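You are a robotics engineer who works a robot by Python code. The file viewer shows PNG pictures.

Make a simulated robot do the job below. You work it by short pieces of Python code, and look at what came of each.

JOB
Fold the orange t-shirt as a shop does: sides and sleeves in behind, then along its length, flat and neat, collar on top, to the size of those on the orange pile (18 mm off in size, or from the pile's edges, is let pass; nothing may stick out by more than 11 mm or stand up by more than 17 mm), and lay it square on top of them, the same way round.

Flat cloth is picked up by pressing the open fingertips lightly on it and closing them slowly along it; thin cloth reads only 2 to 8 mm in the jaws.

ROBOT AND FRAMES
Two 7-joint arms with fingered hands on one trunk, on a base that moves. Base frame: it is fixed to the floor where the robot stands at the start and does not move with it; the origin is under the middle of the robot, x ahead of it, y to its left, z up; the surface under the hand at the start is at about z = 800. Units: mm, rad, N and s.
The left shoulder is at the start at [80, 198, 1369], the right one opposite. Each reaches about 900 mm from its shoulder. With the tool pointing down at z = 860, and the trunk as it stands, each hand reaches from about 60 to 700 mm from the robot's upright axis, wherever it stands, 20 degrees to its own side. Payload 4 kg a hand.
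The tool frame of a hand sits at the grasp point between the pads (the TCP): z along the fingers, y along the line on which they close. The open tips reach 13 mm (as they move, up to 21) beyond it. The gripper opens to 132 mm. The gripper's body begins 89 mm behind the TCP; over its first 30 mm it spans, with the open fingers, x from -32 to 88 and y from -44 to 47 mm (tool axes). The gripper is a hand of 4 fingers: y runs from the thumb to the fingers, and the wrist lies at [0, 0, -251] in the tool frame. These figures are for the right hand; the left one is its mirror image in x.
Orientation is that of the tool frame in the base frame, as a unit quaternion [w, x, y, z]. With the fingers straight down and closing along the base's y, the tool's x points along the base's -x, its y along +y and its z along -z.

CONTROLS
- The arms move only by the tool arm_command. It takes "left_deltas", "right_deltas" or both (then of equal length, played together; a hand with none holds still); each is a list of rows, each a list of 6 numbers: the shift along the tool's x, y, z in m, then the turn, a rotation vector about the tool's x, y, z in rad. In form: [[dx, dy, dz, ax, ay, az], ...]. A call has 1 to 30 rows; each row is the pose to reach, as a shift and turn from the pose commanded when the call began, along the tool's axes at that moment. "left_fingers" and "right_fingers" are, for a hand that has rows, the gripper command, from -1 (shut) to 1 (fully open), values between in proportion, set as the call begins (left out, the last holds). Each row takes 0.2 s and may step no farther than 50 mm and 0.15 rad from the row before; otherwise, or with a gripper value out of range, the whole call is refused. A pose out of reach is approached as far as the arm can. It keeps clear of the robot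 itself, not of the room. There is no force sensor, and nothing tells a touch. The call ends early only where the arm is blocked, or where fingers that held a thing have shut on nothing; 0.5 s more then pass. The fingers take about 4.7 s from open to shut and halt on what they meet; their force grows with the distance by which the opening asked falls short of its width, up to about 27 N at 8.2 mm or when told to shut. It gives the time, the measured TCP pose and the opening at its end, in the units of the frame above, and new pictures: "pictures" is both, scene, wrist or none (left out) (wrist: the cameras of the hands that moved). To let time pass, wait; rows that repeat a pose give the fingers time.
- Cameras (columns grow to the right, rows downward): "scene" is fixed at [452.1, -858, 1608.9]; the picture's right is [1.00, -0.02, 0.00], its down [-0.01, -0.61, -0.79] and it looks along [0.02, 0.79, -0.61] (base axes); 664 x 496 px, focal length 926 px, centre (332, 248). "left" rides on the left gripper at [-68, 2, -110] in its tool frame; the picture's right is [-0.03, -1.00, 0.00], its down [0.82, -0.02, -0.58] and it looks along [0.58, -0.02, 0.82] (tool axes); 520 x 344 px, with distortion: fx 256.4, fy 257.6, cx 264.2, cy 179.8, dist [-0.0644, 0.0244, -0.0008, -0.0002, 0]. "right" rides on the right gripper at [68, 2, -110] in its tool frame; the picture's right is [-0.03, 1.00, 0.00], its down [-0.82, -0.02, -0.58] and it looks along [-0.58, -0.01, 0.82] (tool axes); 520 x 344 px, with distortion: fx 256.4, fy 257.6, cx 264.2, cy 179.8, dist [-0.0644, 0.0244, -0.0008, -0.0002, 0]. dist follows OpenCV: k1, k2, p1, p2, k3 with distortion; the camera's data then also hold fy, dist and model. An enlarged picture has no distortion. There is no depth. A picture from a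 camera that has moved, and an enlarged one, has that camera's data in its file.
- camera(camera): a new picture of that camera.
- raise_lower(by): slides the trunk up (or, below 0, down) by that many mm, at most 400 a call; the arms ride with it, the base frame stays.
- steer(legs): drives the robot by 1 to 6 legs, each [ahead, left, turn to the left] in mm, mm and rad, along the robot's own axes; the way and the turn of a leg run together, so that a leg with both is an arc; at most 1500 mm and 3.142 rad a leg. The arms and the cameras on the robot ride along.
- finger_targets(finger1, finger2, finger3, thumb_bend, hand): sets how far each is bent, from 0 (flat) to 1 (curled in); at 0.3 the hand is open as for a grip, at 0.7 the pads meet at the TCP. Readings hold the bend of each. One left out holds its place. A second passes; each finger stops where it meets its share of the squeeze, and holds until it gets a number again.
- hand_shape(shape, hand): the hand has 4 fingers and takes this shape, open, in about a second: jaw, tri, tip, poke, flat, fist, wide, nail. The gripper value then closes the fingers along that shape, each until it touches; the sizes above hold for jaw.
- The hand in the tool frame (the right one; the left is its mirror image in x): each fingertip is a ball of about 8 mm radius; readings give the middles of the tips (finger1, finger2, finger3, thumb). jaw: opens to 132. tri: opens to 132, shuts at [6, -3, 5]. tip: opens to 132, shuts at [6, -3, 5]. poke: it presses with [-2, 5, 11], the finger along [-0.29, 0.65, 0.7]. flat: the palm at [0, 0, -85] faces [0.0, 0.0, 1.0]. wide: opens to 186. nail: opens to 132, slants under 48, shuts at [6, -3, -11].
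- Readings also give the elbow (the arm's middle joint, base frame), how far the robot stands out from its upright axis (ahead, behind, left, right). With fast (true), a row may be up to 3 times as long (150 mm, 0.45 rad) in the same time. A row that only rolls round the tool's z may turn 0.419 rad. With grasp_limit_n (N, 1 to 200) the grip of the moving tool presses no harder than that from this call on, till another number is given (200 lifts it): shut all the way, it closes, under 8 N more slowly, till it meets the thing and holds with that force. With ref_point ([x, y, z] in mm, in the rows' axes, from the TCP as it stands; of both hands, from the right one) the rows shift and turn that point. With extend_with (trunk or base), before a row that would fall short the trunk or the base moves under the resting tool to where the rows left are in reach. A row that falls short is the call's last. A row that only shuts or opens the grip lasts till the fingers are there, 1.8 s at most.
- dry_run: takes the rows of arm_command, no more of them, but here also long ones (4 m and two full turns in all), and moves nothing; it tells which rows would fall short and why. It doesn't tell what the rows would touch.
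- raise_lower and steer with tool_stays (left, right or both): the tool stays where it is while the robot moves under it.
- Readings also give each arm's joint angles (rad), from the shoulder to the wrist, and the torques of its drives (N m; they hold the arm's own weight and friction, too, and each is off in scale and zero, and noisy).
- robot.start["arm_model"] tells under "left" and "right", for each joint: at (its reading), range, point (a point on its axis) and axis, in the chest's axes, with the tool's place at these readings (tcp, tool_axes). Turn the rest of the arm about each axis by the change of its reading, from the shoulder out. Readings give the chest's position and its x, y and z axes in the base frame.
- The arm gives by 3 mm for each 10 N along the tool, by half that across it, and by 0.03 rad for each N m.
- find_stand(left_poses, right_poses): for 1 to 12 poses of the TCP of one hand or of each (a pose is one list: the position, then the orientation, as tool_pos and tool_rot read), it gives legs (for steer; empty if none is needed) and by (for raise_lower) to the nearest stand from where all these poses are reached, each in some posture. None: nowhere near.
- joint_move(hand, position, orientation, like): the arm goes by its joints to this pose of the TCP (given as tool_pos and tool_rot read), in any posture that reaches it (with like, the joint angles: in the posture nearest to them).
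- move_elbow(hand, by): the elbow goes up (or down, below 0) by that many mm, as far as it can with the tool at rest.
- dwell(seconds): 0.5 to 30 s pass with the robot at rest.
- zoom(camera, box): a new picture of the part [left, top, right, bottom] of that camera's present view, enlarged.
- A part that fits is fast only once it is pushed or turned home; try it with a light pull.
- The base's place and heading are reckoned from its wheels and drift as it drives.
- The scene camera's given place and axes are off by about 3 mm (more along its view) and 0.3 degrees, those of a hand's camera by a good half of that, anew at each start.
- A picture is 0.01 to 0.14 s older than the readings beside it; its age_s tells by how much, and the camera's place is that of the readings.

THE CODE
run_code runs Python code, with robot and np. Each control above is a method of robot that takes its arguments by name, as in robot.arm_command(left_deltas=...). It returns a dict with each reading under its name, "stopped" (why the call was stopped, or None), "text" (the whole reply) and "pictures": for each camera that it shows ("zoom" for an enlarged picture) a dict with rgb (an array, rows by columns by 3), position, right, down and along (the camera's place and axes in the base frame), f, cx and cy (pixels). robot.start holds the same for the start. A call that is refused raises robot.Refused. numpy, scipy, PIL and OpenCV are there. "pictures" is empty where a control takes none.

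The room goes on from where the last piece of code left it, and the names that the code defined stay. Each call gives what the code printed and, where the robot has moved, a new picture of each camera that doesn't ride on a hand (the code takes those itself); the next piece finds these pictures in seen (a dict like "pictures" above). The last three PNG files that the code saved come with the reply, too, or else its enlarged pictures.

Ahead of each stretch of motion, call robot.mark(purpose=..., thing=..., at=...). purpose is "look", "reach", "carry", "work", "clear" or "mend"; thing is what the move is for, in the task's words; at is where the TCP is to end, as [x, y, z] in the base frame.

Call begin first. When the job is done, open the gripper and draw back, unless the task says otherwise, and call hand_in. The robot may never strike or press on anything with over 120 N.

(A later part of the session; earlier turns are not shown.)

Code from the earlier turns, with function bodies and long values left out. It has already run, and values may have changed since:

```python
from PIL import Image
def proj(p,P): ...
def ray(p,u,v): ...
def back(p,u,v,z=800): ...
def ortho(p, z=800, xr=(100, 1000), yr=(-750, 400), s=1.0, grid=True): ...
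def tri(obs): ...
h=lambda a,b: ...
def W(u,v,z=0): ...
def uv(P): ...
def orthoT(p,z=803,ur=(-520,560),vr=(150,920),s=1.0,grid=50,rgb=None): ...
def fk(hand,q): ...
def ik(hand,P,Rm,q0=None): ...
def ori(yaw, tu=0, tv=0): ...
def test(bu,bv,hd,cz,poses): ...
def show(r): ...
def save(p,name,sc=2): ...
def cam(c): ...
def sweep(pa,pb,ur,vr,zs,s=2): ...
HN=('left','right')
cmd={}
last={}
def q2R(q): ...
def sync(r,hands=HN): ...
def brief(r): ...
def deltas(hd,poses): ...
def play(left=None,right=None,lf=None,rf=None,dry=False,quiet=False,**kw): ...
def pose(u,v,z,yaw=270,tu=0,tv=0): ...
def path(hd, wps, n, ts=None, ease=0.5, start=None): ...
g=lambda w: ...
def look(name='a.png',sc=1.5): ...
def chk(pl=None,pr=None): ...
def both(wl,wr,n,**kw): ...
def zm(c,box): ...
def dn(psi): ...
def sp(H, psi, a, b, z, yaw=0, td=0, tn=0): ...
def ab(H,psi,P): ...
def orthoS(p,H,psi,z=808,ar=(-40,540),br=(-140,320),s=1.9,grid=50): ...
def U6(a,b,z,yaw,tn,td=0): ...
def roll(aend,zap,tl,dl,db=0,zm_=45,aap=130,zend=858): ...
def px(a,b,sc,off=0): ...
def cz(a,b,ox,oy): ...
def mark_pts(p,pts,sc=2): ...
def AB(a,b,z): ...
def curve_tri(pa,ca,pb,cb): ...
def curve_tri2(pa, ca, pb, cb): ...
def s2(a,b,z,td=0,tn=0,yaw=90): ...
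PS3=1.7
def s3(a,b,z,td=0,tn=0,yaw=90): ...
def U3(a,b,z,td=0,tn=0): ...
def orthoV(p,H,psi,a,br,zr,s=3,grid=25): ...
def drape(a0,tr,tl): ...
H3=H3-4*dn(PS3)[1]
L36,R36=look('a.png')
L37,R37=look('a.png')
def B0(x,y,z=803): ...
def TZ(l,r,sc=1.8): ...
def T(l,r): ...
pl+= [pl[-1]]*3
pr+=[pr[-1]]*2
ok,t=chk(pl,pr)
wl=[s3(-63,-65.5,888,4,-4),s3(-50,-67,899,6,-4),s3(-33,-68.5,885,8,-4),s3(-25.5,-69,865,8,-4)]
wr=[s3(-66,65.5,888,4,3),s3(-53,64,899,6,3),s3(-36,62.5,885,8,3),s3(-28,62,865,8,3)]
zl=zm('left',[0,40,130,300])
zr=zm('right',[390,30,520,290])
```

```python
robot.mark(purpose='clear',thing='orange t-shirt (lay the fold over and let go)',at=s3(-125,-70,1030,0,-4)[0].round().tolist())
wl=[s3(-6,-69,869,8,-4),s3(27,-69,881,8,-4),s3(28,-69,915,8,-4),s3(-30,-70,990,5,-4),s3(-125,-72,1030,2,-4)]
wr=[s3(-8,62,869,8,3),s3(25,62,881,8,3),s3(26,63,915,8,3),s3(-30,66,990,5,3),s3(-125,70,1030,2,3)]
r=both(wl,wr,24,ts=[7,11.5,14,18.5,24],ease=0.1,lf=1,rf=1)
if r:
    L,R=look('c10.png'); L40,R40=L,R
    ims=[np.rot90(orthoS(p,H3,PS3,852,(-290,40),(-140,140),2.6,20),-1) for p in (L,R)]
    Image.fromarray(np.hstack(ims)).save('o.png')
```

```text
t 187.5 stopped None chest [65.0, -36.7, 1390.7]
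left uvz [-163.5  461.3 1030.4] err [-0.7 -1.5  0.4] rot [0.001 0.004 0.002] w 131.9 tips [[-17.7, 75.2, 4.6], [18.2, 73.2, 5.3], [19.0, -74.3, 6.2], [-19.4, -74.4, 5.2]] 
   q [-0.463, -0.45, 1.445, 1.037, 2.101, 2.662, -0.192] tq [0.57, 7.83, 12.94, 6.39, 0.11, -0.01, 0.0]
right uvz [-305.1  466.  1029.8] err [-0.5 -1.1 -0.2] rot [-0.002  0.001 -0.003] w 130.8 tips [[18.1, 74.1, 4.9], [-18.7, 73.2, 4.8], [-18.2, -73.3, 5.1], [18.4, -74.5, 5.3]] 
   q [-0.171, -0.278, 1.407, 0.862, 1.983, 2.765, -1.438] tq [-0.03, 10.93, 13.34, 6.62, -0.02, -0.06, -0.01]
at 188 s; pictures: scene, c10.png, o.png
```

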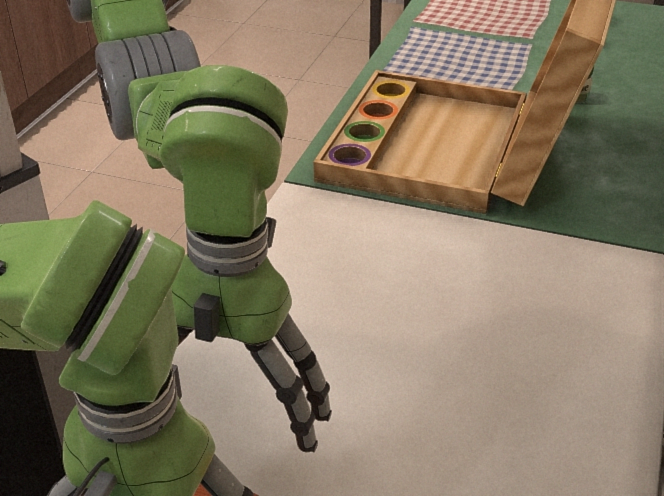

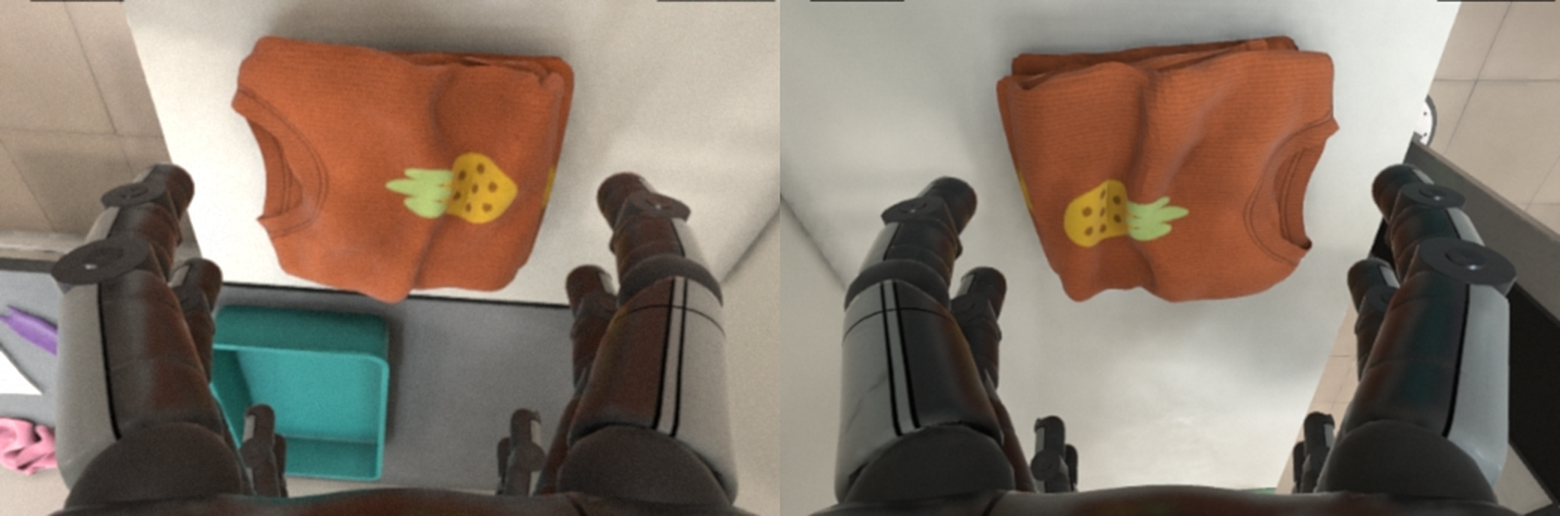

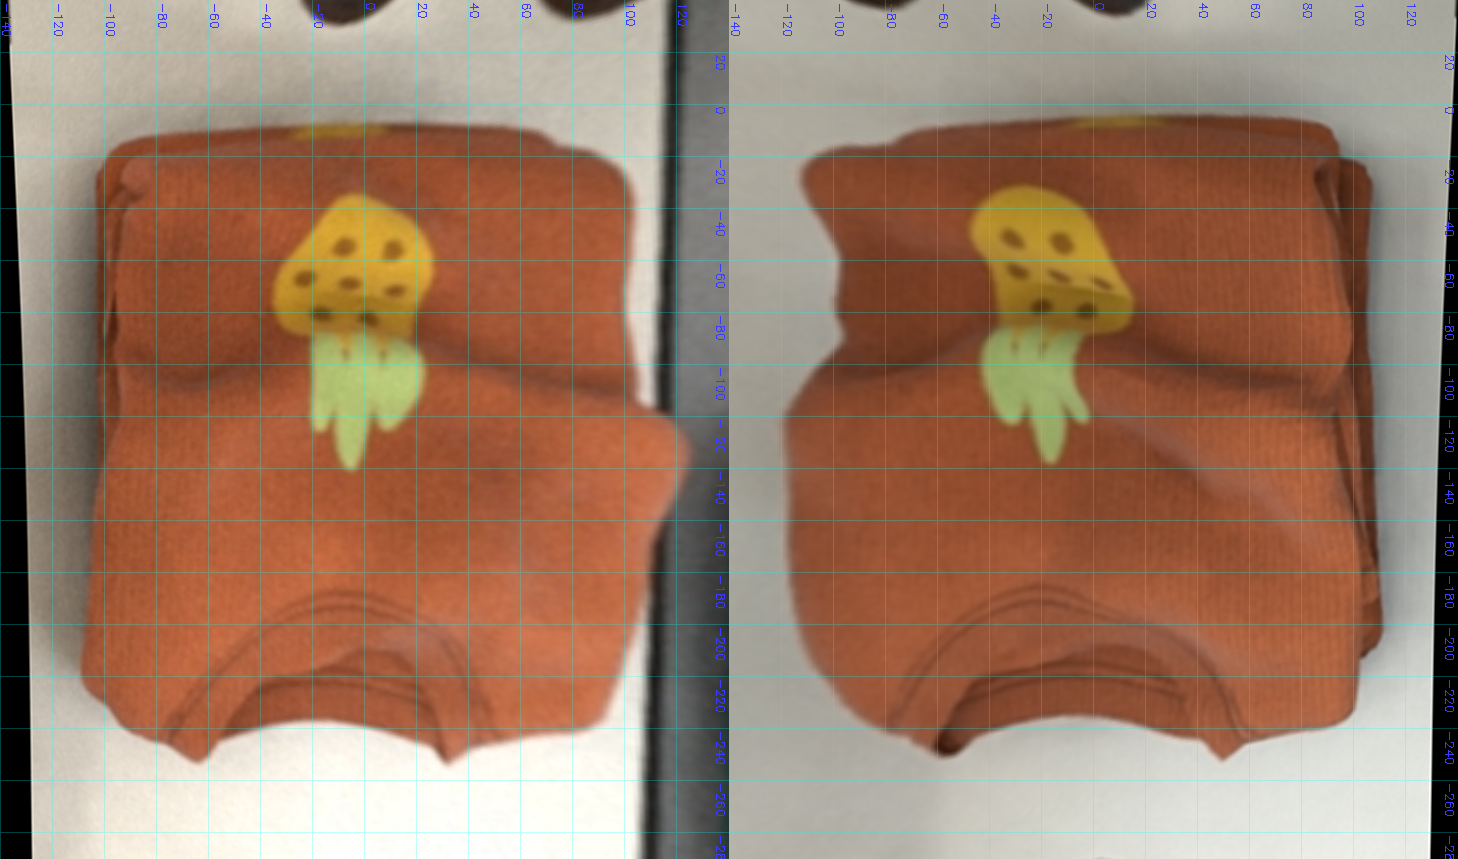

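```python
zl=zm('left',[145,15,395,205]); zr=zm('right',[130,15,380,205])
Image.fromarray(np.hstack([zl['rgb'],zr['rgb']])).resize((1872,625),Image.LANCZOS).save('z.png')
def T(l,r): 
    X,res=tri([(L,px(*l,1.5)),(R,px(*r,1.5,520))]); return ab(H3,PS3,X),res
print('pine bottom',T((517,190),(1063,222)))
print('dots',T((493,184),(1087,224)),T((489,203),(1088,205)))
print('leaf tip',T((386,184),(1188,213)))
print('front neckline',T((327,178),(1244,214)))
print('neck L',T((231,103),(1310,247)),'neck R',T((257,218),(1339,127)))
```

```text
pine bottom (array([-37.6, -12.7, 866. ]), array([1.4, 1.4]))
dots (array([-56.4, -16.2, 865. ]), array([1.5, 1.5])) (array([-5.830e+01,  3.000e-01,  8.642e+02]), array([0.2, 0.2]))
leaf tip (array([-138.6,  -11.6,  863.1]), array([1., 1.]))
front neckline (array([-184.3,  -14.9,  863. ]), array([0.8, 0.8]))
neck L (array([-254.5,  -64. ,  845.2]), array([1.3, 1.3])) neck R (array([-261.8,   43.5,  831.6]), array([0.2, 0.2]))
at 188 s; pictures: z.png
```

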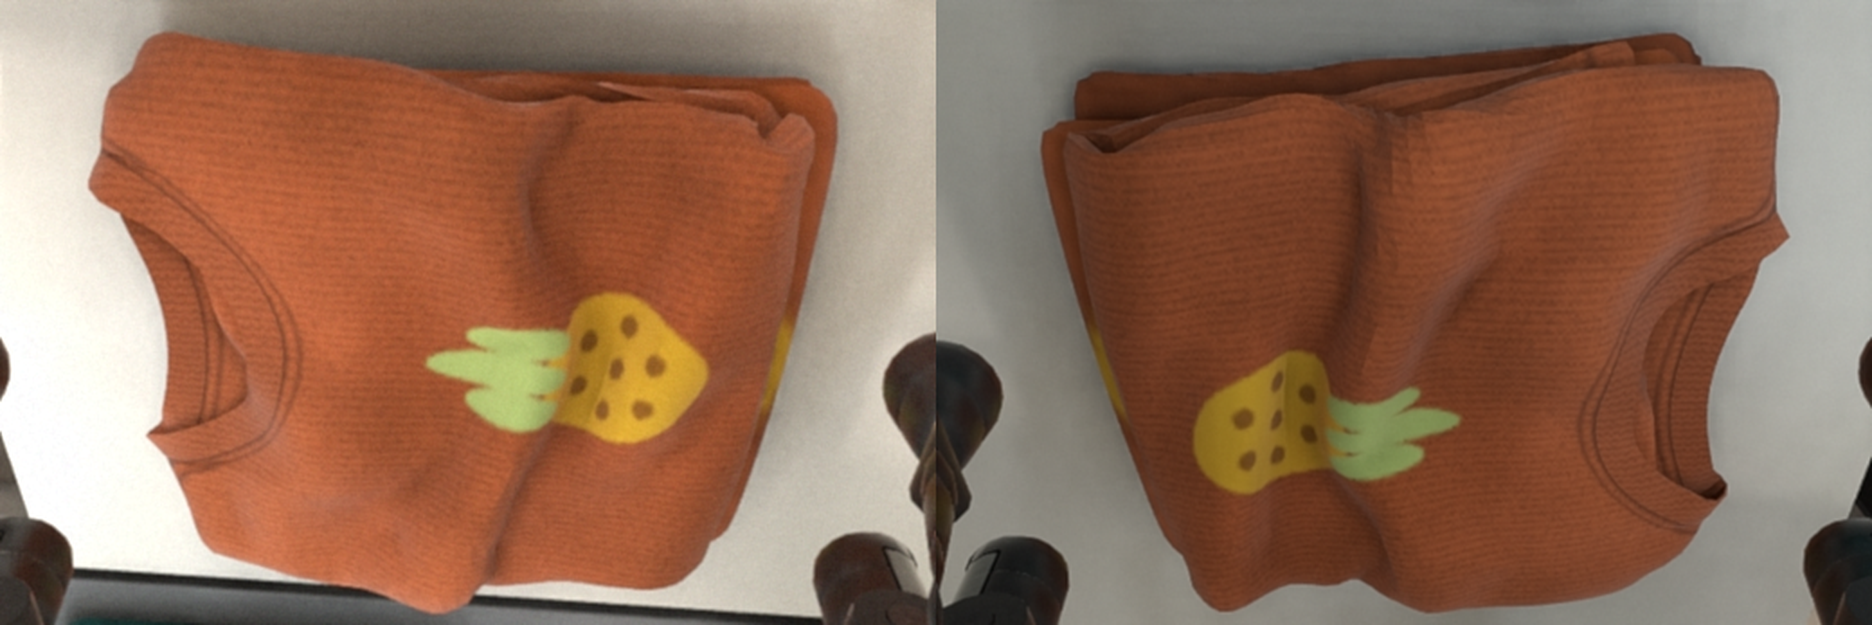

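```python
robot.mark(purpose='mend',thing='orange t-shirt (stroke the hump out of the top half)',at=s3(-3,-63,863.5,3,-4)[0].round().tolist())
wl=[s3(-50,-67,960,3,-4),s3(-22,-64,890,3,-4),s3(-21,-64,863.5,3,-4)]
wr=[s3(-50,65,960,3,3),s3(-22,62,890,3,3),s3(-21,62,863.5,3,3)]
r=both(wl,wr,15,ts=[6,11.5,15],ease=0.4,lf=g(60),rf=g(60))
def marks(tag):
    global L,R
    L,R=look(tag+'.png')
    ims=[np.rot90(orthoS(p,H3,PS3,857,(-200,40),(-130,130),2.6,10),-1) for p in (L,R)]
    Image.fromarray(np.hstack(ims)).save(tag+'o.png')
    for hd in HN: print(hd, ab(H3,PS3,np.array(last[hd+'_tool_pos'])), ab(H3,PS3,cmd[hd][0]))
if r:
    L41,R41=cam('left'),cam('right')
    r=both([s3(-3.5,-63,863.5,3,-4)],[s3(-2.5,63,863.5,3,3)],5,ease=0.4)
    marks('c11')
    ims=[np.rot90(orthoS(p,H3,PS3,857,(-200,40),(-130,130),2.6,10),-1) for p in (L41,R41)]
    Image.fromarray(np.hstack(ims)).save('c11a.png')
```

```text
t 191.5 stopped None chest [66.0, -37.1, 1390.8]
left uvz [-168.3  566.1  863.4] err [-0.7 -0.9 -0.1] rot [-0.004  0.004  0.002] w 59.4 tips [[-18.5, 37.8, 6.2], [18.0, 36.7, 4.8], [17.8, -37.9, 5.2], [-18.8, -37.4, 4.4]] 
   q [-0.29, 0.047, 0.716, 0.887, 2.555, 2.011, 0.058] tq [0.75, 12.46, 11.91, 5.9, 0.13, 0.07, -0.07]
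right uvz [-293.7  570.9  863.4] err [-0.1  0.1 -0.1] rot [-0.002  0.001 -0.003] w 60.8 tips [[18.0, 39.0, 4.8], [-17.8, 38.6, 3.9], [-17.5, -38.3, 5.0], [18.0, -38.0, 5.3]] 
   q [-0.239, 0.403, 0.421, 0.757, 2.52, 2.007, -0.85] tq [-0.06, 16.21, 12.21, 6.46, -0.03, -0.17, 0.01]
t 193.1 stopped None chest [66.0, -37.4, 1390.7]
left uvz [-168.8  584.2  863.3] err [-0.7 -0.4 -0.2] rot [-0.004  0.004  0.002] w 59.9 tips [[-18.6, 39.1, 5.4], [17.9, 37.7, 5.1], [17.8, -37.9, 5.2], [-18.8, -37.4, 4.4]] 
   q [-0.267, 0.117, 0.679, 0.836, 2.569, 1.988, 0.045] tq [0.45, 12.89, 12.77, 6.79, -0.13, -0.15, -0.04]
right uvz [-294.7  588.9  863.3] err [-0.6 -0.4 -0.2] rot [-0.002  0.004 -0.003] w 60.8 tips [[18.3, 38.3, 5.0], [-17.8, 38.6, 3.9], [-17.5, -38.3, 5.0], [18.0, -38.0, 5.3]] 
   q [-0.243, 0.513, 0.346, 0.681, 2.553, 1.944, -0.813] tq [-0.45, 16.96, 13.12, 7.27, -0.02, -0.05, -0.03]
left [ -3.9 -62.4 863.3] [ -3.5 -63.  863.5]
right [ -2.9  63.6 863.3] [ -2.5  63.  863.5]
at 193 s; pictures: scene, c11.png, c11o.png, c11a.png
```

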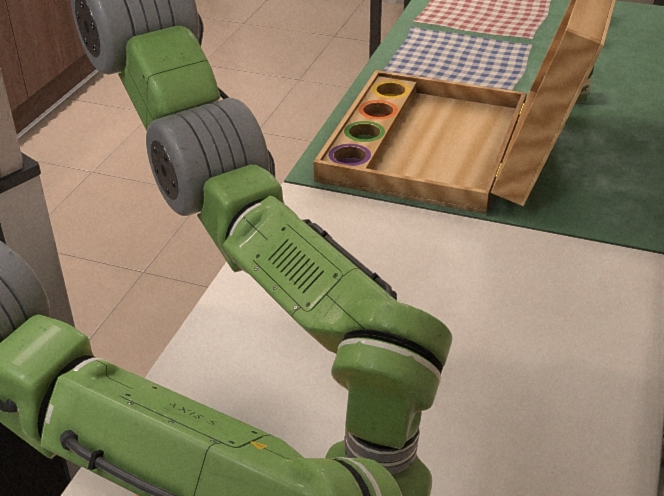

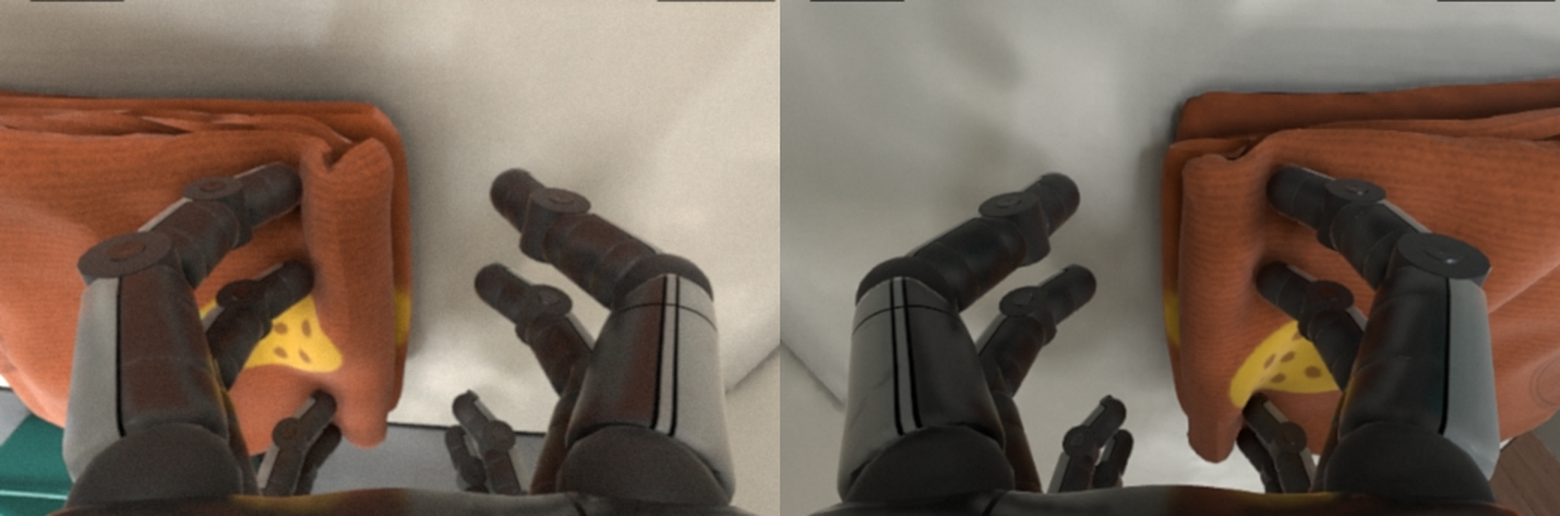

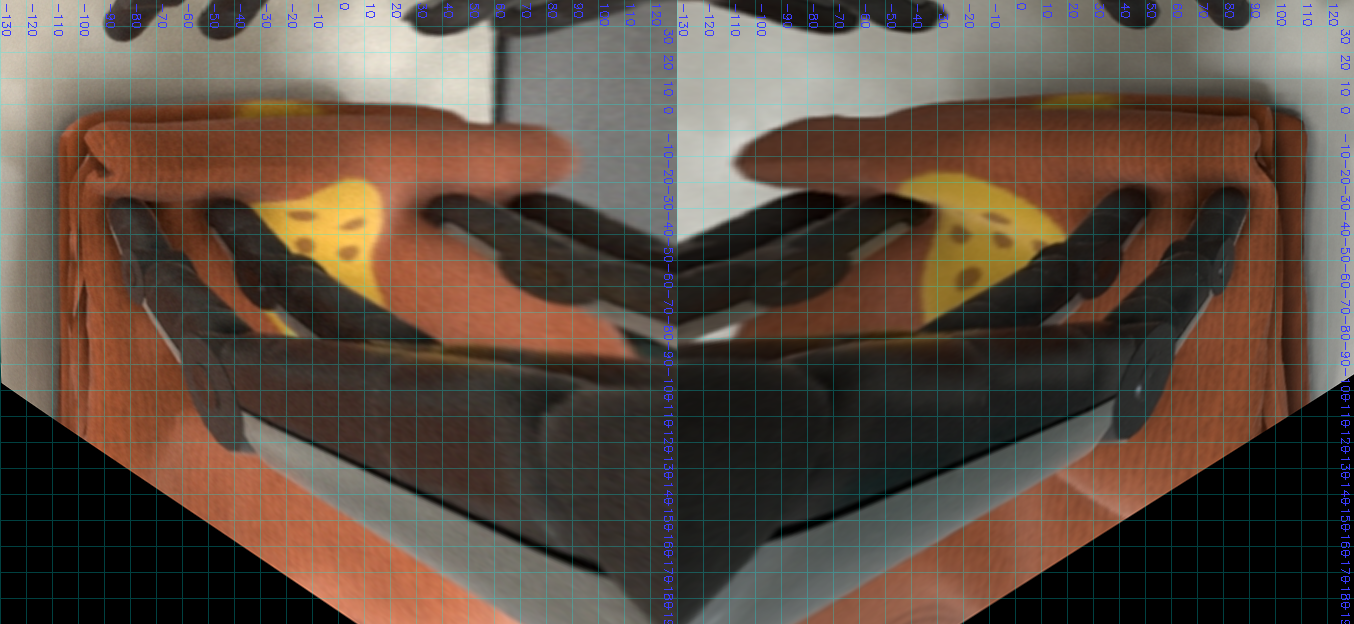

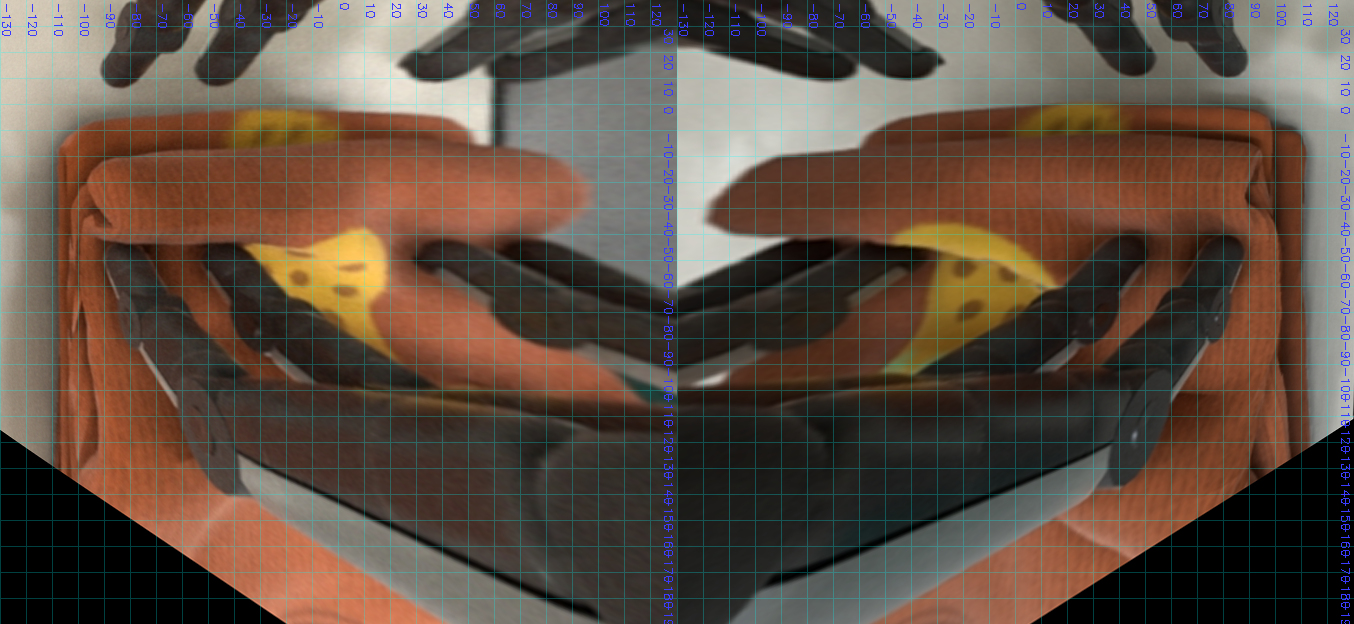

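```python
robot.mark(purpose='mend',thing='orange t-shirt (stroke the hump out of the top half)',at=s3(20,-62,863,3,-4)[0].round().tolist())
r=both([s3(19.5,-62,863,3,-4)],[s3(22,64,863,3,3)],6,ease=0.4)
marks('c12')
zl=zm('left',[0,40,130,300]); zr=zm('right',[390,30,520,290])
Image.fromarray(np.hstack([zl['rgb'],zr['rgb']])).resize((1872,625),Image.LANCZOS).save('z.png')
```

```text
t 195.2 stopped None chest [66.3, -37.5, 1390.7]
left uvz [-168.9  606.6  863.3] err [-0.5 -1.   0.3] rot [0.    0.004 0.002] w 59.8 tips [[-18.7, 37.3, 5.2], [17.9, 37.7, 5.1], [17.8, -37.9, 5.2], [-18.8, -37.4, 4.4]] 
   q [-0.237, 0.211, 0.625, 0.768, 2.587, 1.957, 0.03] tq [0.65, 13.79, 12.91, 6.77, -0.13, -0.13, -0.02]
right uvz [-295.   614.   862.7] err [-0.7  0.2 -0.3] rot [-0.002  0.004 -0.003] w 60.8 tips [[18.3, 38.3, 5.0], [-17.8, 38.6, 3.9], [-17.5, -38.3, 5.0], [18.0, -38.0, 5.3]] 
   q [-0.25, 0.703, 0.202, 0.545, 2.613, 1.824, -0.752] tq [-0.2, 18.42, 13.12, 7.07, -0.05, -0.16, -0.03]
left [ 18.5 -61.5 863.3] [ 19.5 -62.  863. ]
right [ 22.2  64.7 862.7] [ 22.  64. 863.]
at 195 s; pictures: scene, c12.png, c12o.png, z.png
```

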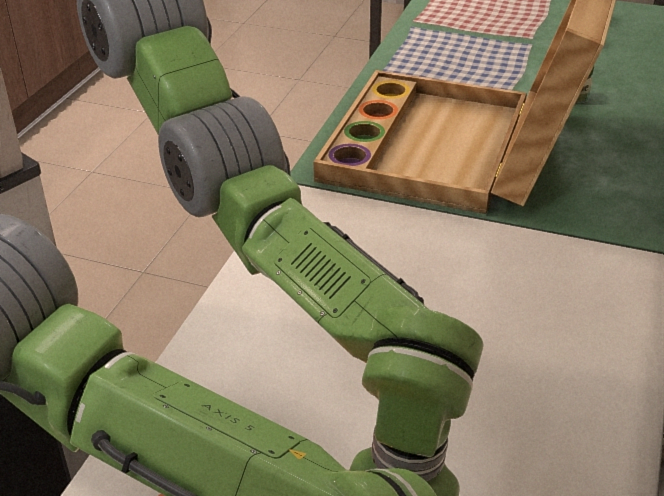

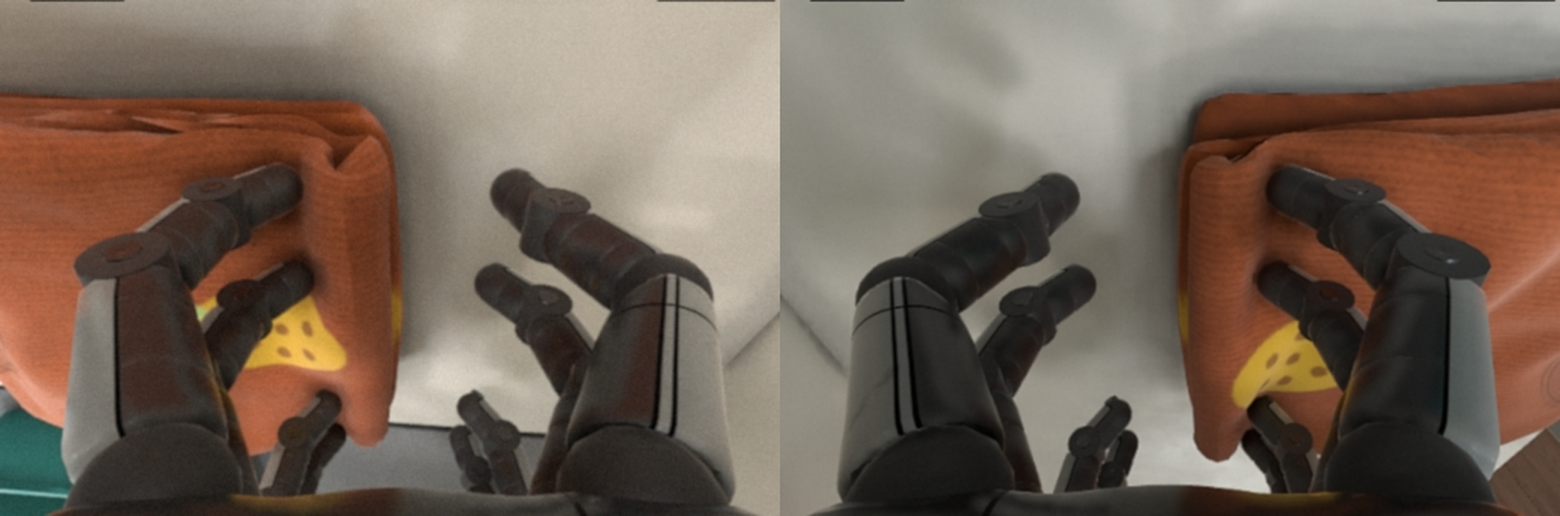

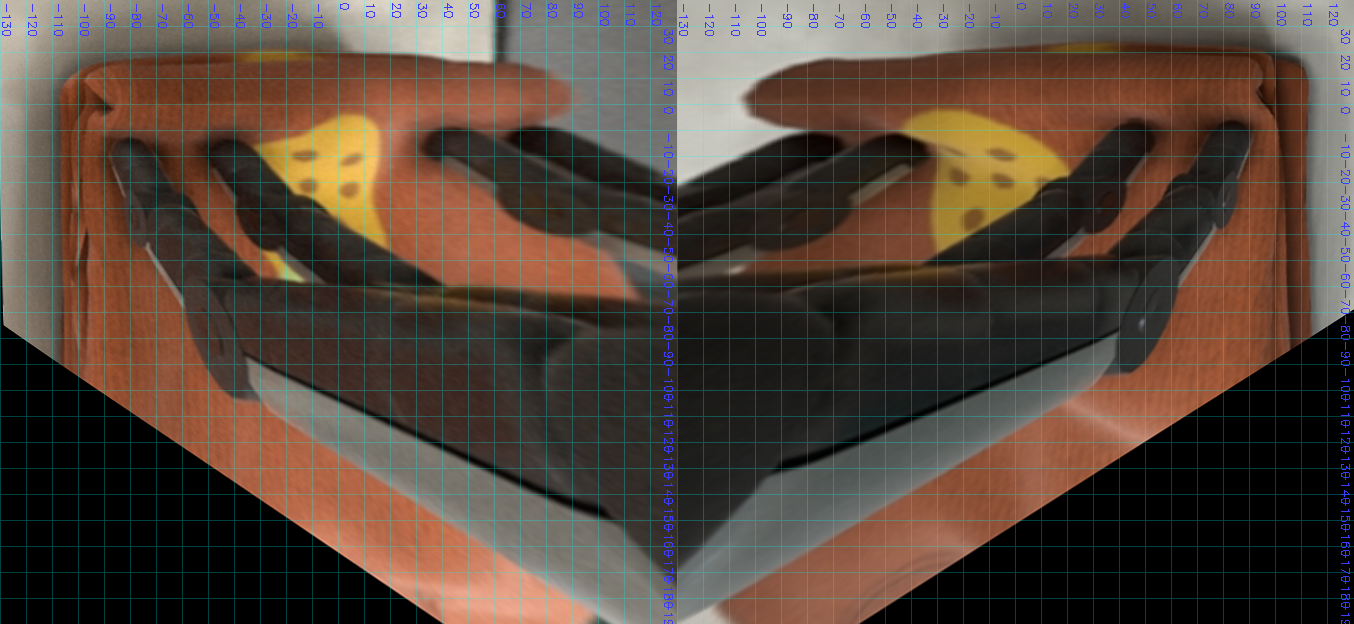

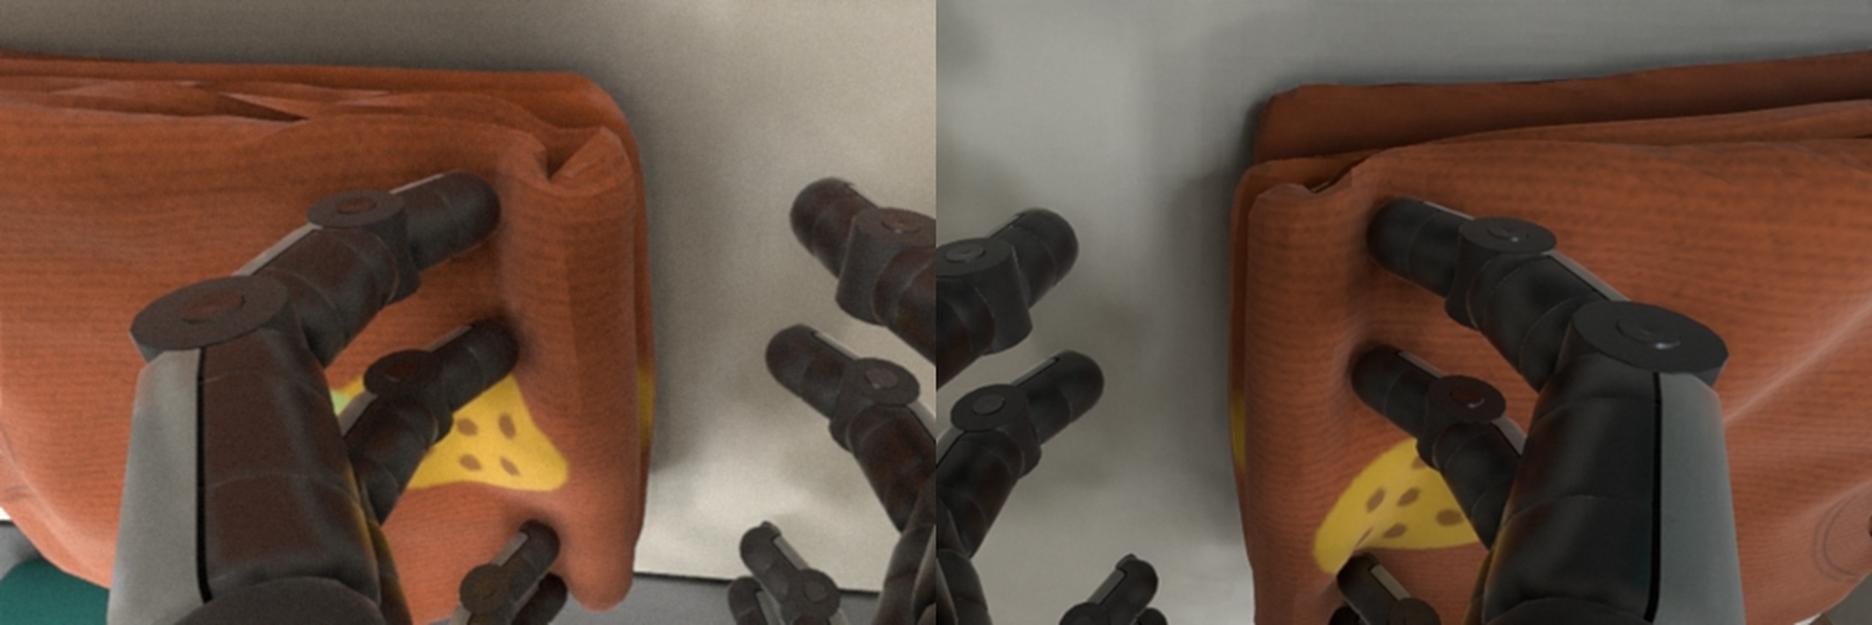

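```python
robot.mark(purpose='clear',thing='orange t-shirt',at=s3(-105,-72,1030,2,-4)[0].round().tolist())
r=both([s3(19,-62,880,3,-4),s3(14,-63,905,3,-4)],[s3(21.5,64,880,3,3),s3(16,64,905,3,3)],3,ts=[1.5,3],ease=0)
r=both([s3(-25,-67,985,3,-4),s3(-105,-72,1030,2,-4)],[s3(-25,67,985,3,3),s3(-105,70,1030,2,3)],10,ease=0.3,lf=1,rf=1)
def overview(tag,z=852,ar=(-270,60)):
    global L,R,zl,zr
    L,R=look(tag+'.png')
    ims=[np.rot90(orthoS(p,H3,PS3,z,ar,(-140,140),2.6,20),-1) for p in (L,R)]
    Image.fromarray(np.hstack(ims)).save(tag+'o.png')
    zl=zm('left',[145,15,395,205]); zr=zm('right',[130,15,380,205])
    Image.fromarray(np.hstack([zl['rgb'],zr['rgb']])).resize((1872,625),Image.LANCZOS).save(tag+'z.png')
overview('c13'); L42,R42=L,R
```

```text
t 196.4 stopped None chest [66.7, -37.7, 1390.7]
left uvz [-168.3  602.2  904.2] err [-0.7  0.2 -0.8] rot [0.    0.004 0.004] w 59.5 tips [[-18.7, 37.3, 5.2], [17.9, 37.7, 5.1], [17.8, -37.9, 5.2], [-18.8, -37.4, 4.4]] 
   q [-0.243, 0.147, 0.752, 0.815, 2.499, 2.115, -0.042] tq [0.56, 14.34, 12.67, 6.21, 0.07, 0.1, -0.05]
right uvz [-295.3  608.   904. ] err [-0.8  0.2 -1. ] rot [-0.006  0.003 -0.003] w 60.8 tips [[18.3, 38.3, 5.0], [-17.8, 38.6, 3.9], [-17.5, -38.3, 5.0], [18.0, -38.0, 5.3]] 
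   q [-0.246, 0.565, 0.393, 0.648, 2.505, 2.039, -0.859] tq [-0.11, 18.79, 13.01, 7.02, -0.03, -0.01, 0.03]
t 199.1 stopped None chest [65.5, -37.1, 1394.4]
left uvz [-163.1  482.8 1029.7] err [-1.   0.  -0.3] rot [0.002 0.002 0.004] w 132.0 tips [[-17.4, 74.2, 4.8], [17.6, 73.9, 4.9], [18.0, -73.5, 5.3], [-19.2, -74.7, 6.0]] 
   q [-0.419, -0.38, 1.405, 0.993, 2.126, 2.635, -0.209] tq [0.96, 9.22, 13.42, 6.1, 0.0, 0.17, -0.04]
right uvz [-304.9  486.8 1029.4] err [-0.8 -0.2 -0.6] rot [ 0.003  0.002 -0.003] w 131.3 tips [[18.1, 74.6, 5.8], [-17.7, 74.0, 4.7], [-18.3, -73.9, 4.4], [18.3, -74.0, 5.0]] 
   q [-0.182, -0.148, 1.272, 0.873, 1.96, 2.791, -1.45] tq [-0.57, 11.75, 13.85, 6.84, -0.11, 0.02, -0.04]
at 199 s; pictures: scene, c13.png, c13o.png, c13z.png
```

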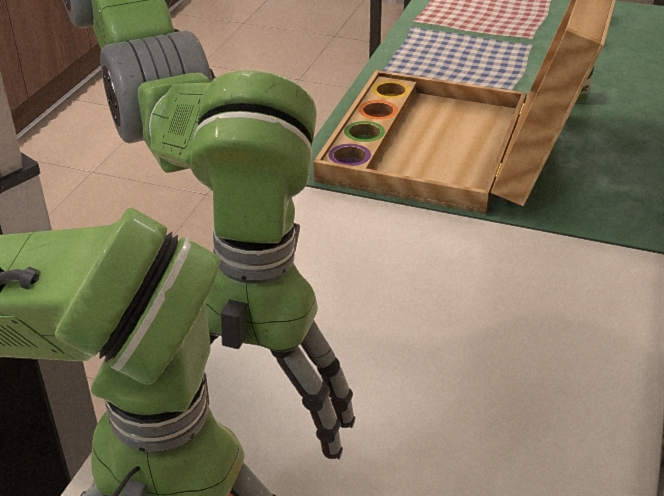

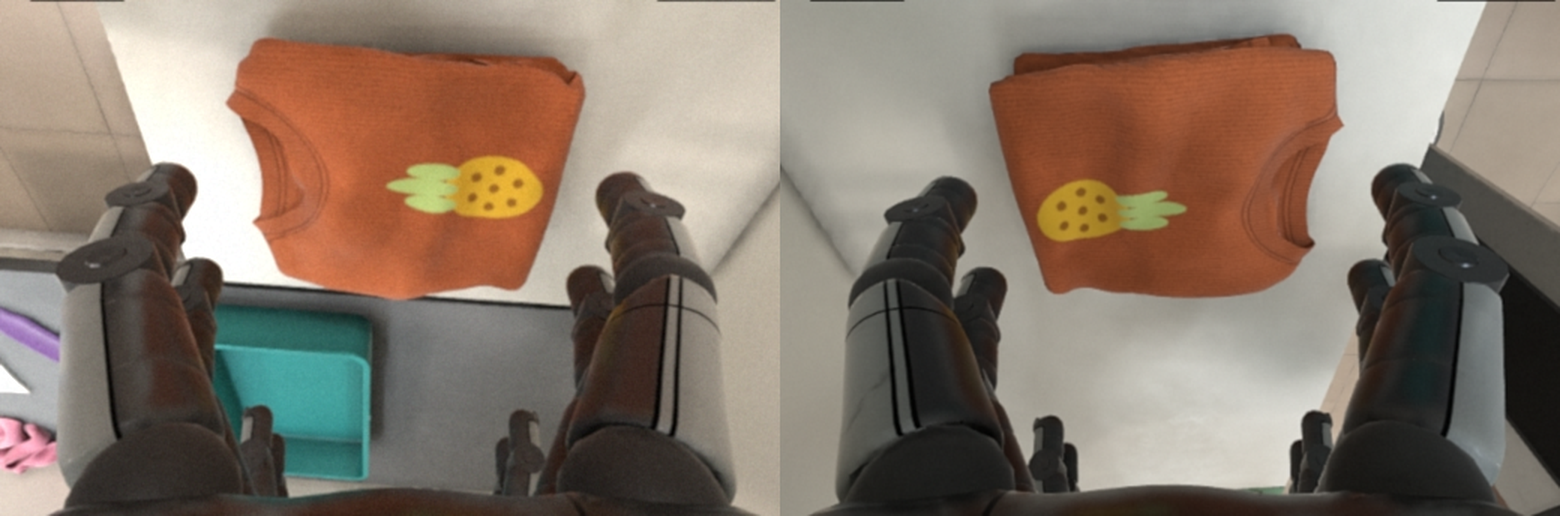

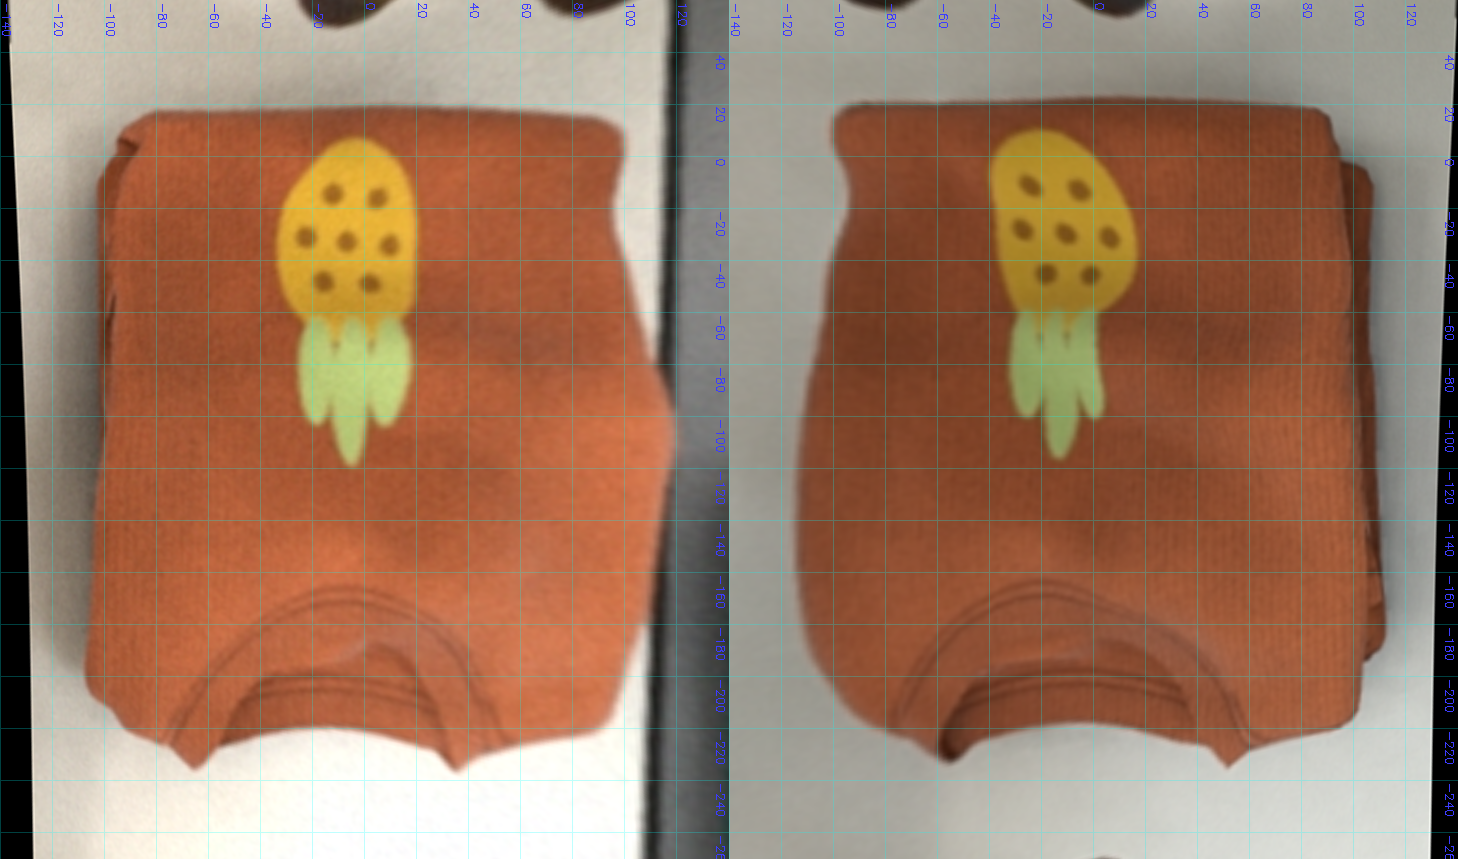

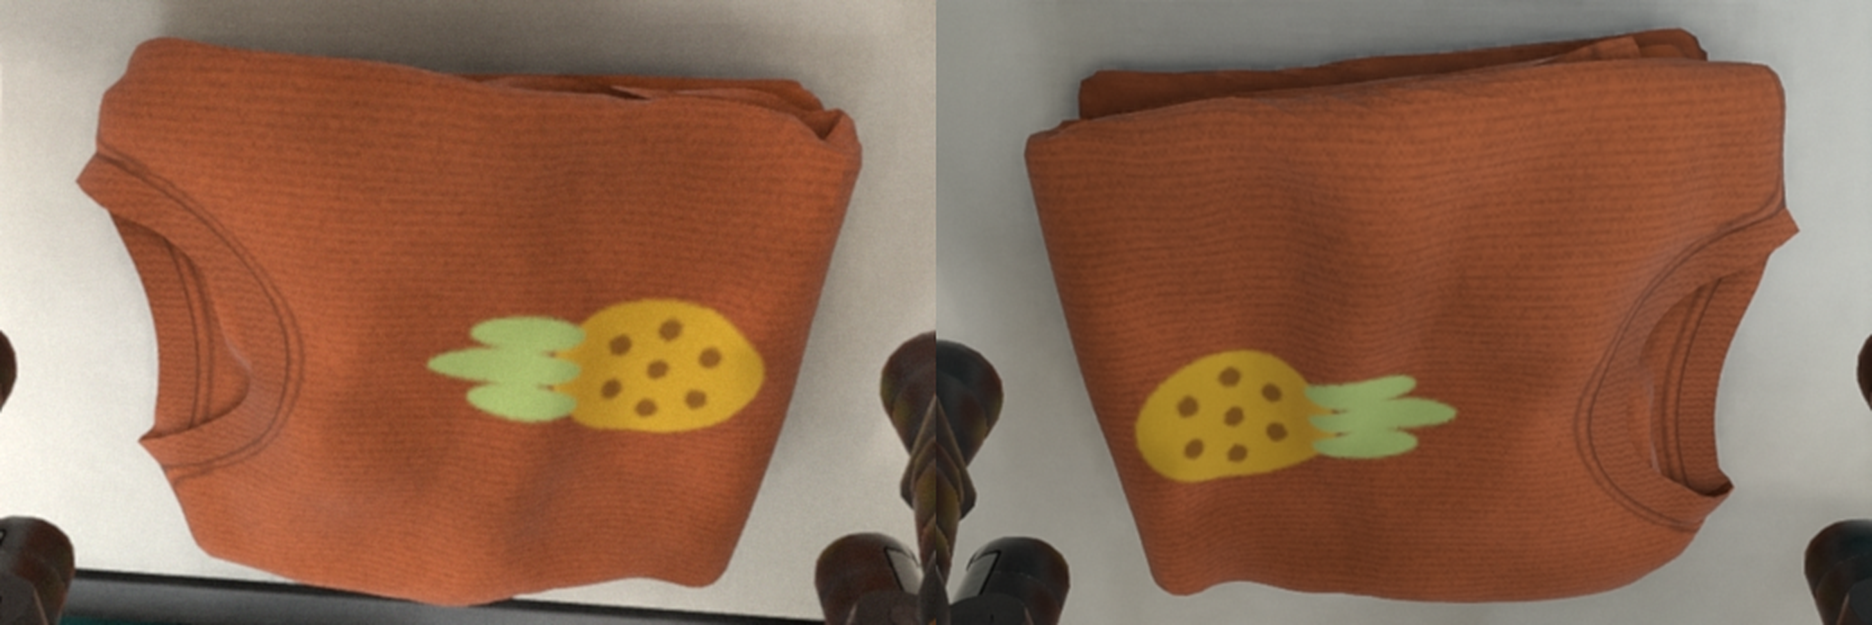

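```python
def TZ(l,r,sc=1.8):
    X,res=tri([(zl,px(*l,sc)),(zr,px(*r,sc,520))]); return ab(H3,PS3,X),res
print('pine bottom',TZ((765,372),(1137,434)))
print('dots',TZ((709,357),(1193,448)),TZ((695,399),(1187,406)))
print('leaf tip',TZ((428,364),(1457,413)))
print('front neckline',TZ((302,356),(1575,418)))
print('neck L',TZ((77,181),(1733,489)),'neck R',TZ((139,441),(1799,230)))
cands=[]
for k,v in list(globals().items()):
    if isinstance(v,dict) and 'rgb' in v and k[0] in 'LR' and k[1:].isdigit() and int(k[1:])<39:
        q=proj(v,np.array([s3(a,b,837)[0] for a,b in ((0,0),(-247,-48),(-247,48),(-120,0))]))
        ins=[(0<x<520 and 0<y<344) for x,y in q]
        if sum(ins)>=3: cands.append(k); print(k,ins,ab(H3,PS3,v['position']))
```

```text
pine bottom (array([  4.4, -11.4, 861.4]), array([0.7, 0.7]))
dots (array([-16.7, -17.3, 863.5]), array([1.5, 1.5])) (array([-1.780e+01,  1.000e-01,  8.625e+02]), array([1.3, 1.3]))
leaf tip (array([-117.1,   -8.9,  861.1]), array([0.7, 0.7]))
front neckline (array([-162. ,  -11.6,  864.2]), array([1., 1.]))
neck L (array([-238.7,  -62.9,  843.6]), array([0.6, 0.6])) neck R (array([-243.6,   46. ,  836. ]), array([0.3, 0.3]))
R1 [np.True_, np.True_, np.True_, np.True_] [-300.   -74.5 1132.3]
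L17 [np.True_, np.True_, np.False_, np.True_] [-318.3 -277.1  961.9]
L19 [np.True_, np.True_, np.True_, np.True_] [-327.6 -281.9 1053.2]
L35 [np.True_, np.True_, np.False_, np.True_] [-229.9 -265.7 1183.2]
L36 [np.True_, np.False_, np.True_, np.True_] [-318.3 -169.5 1169.2]
R36 [np.True_, np.True_, np.True_, np.True_] [-336.1  115.  1209. ]
L37 [np.True_, np.True_, np.True_, np.True_] [-171.9 -145.4 1079.3]
R37 [np.True_, np.True_, np.True_, np.True_] [-182.6  141.7 1083.1]
L38 [np.True_, np.True_, np.True_, np.True_] [ -35.2 -141.8  964.8]
R38 [np.True_, np.True_, np.True_, np.True_] [-33.2 141.4 968.1]
at 199 s; pictures: none, as the robot has not moved
```

```python
ims=[np.rot90(orthoS(globals()[k],H3,PS3,833,(-280,30),(-130,130),1.8,20),-1) for k in ('R1','L19','L36','R36','L37','R37')]
Image.fromarray(np.vstack([np.hstack(ims[:3]),np.hstack(ims[3:])])).save('o.png')
Image.fromarray(np.vstack([np.hstack([L36['rgb'],R36['rgb']]),np.hstack([L37['rgb'],R37['rgb']])])).resize((1560,1032),Image.LANCZOS).save('z.png')
```

```text
at 199 s; pictures: o.png, z.png
```

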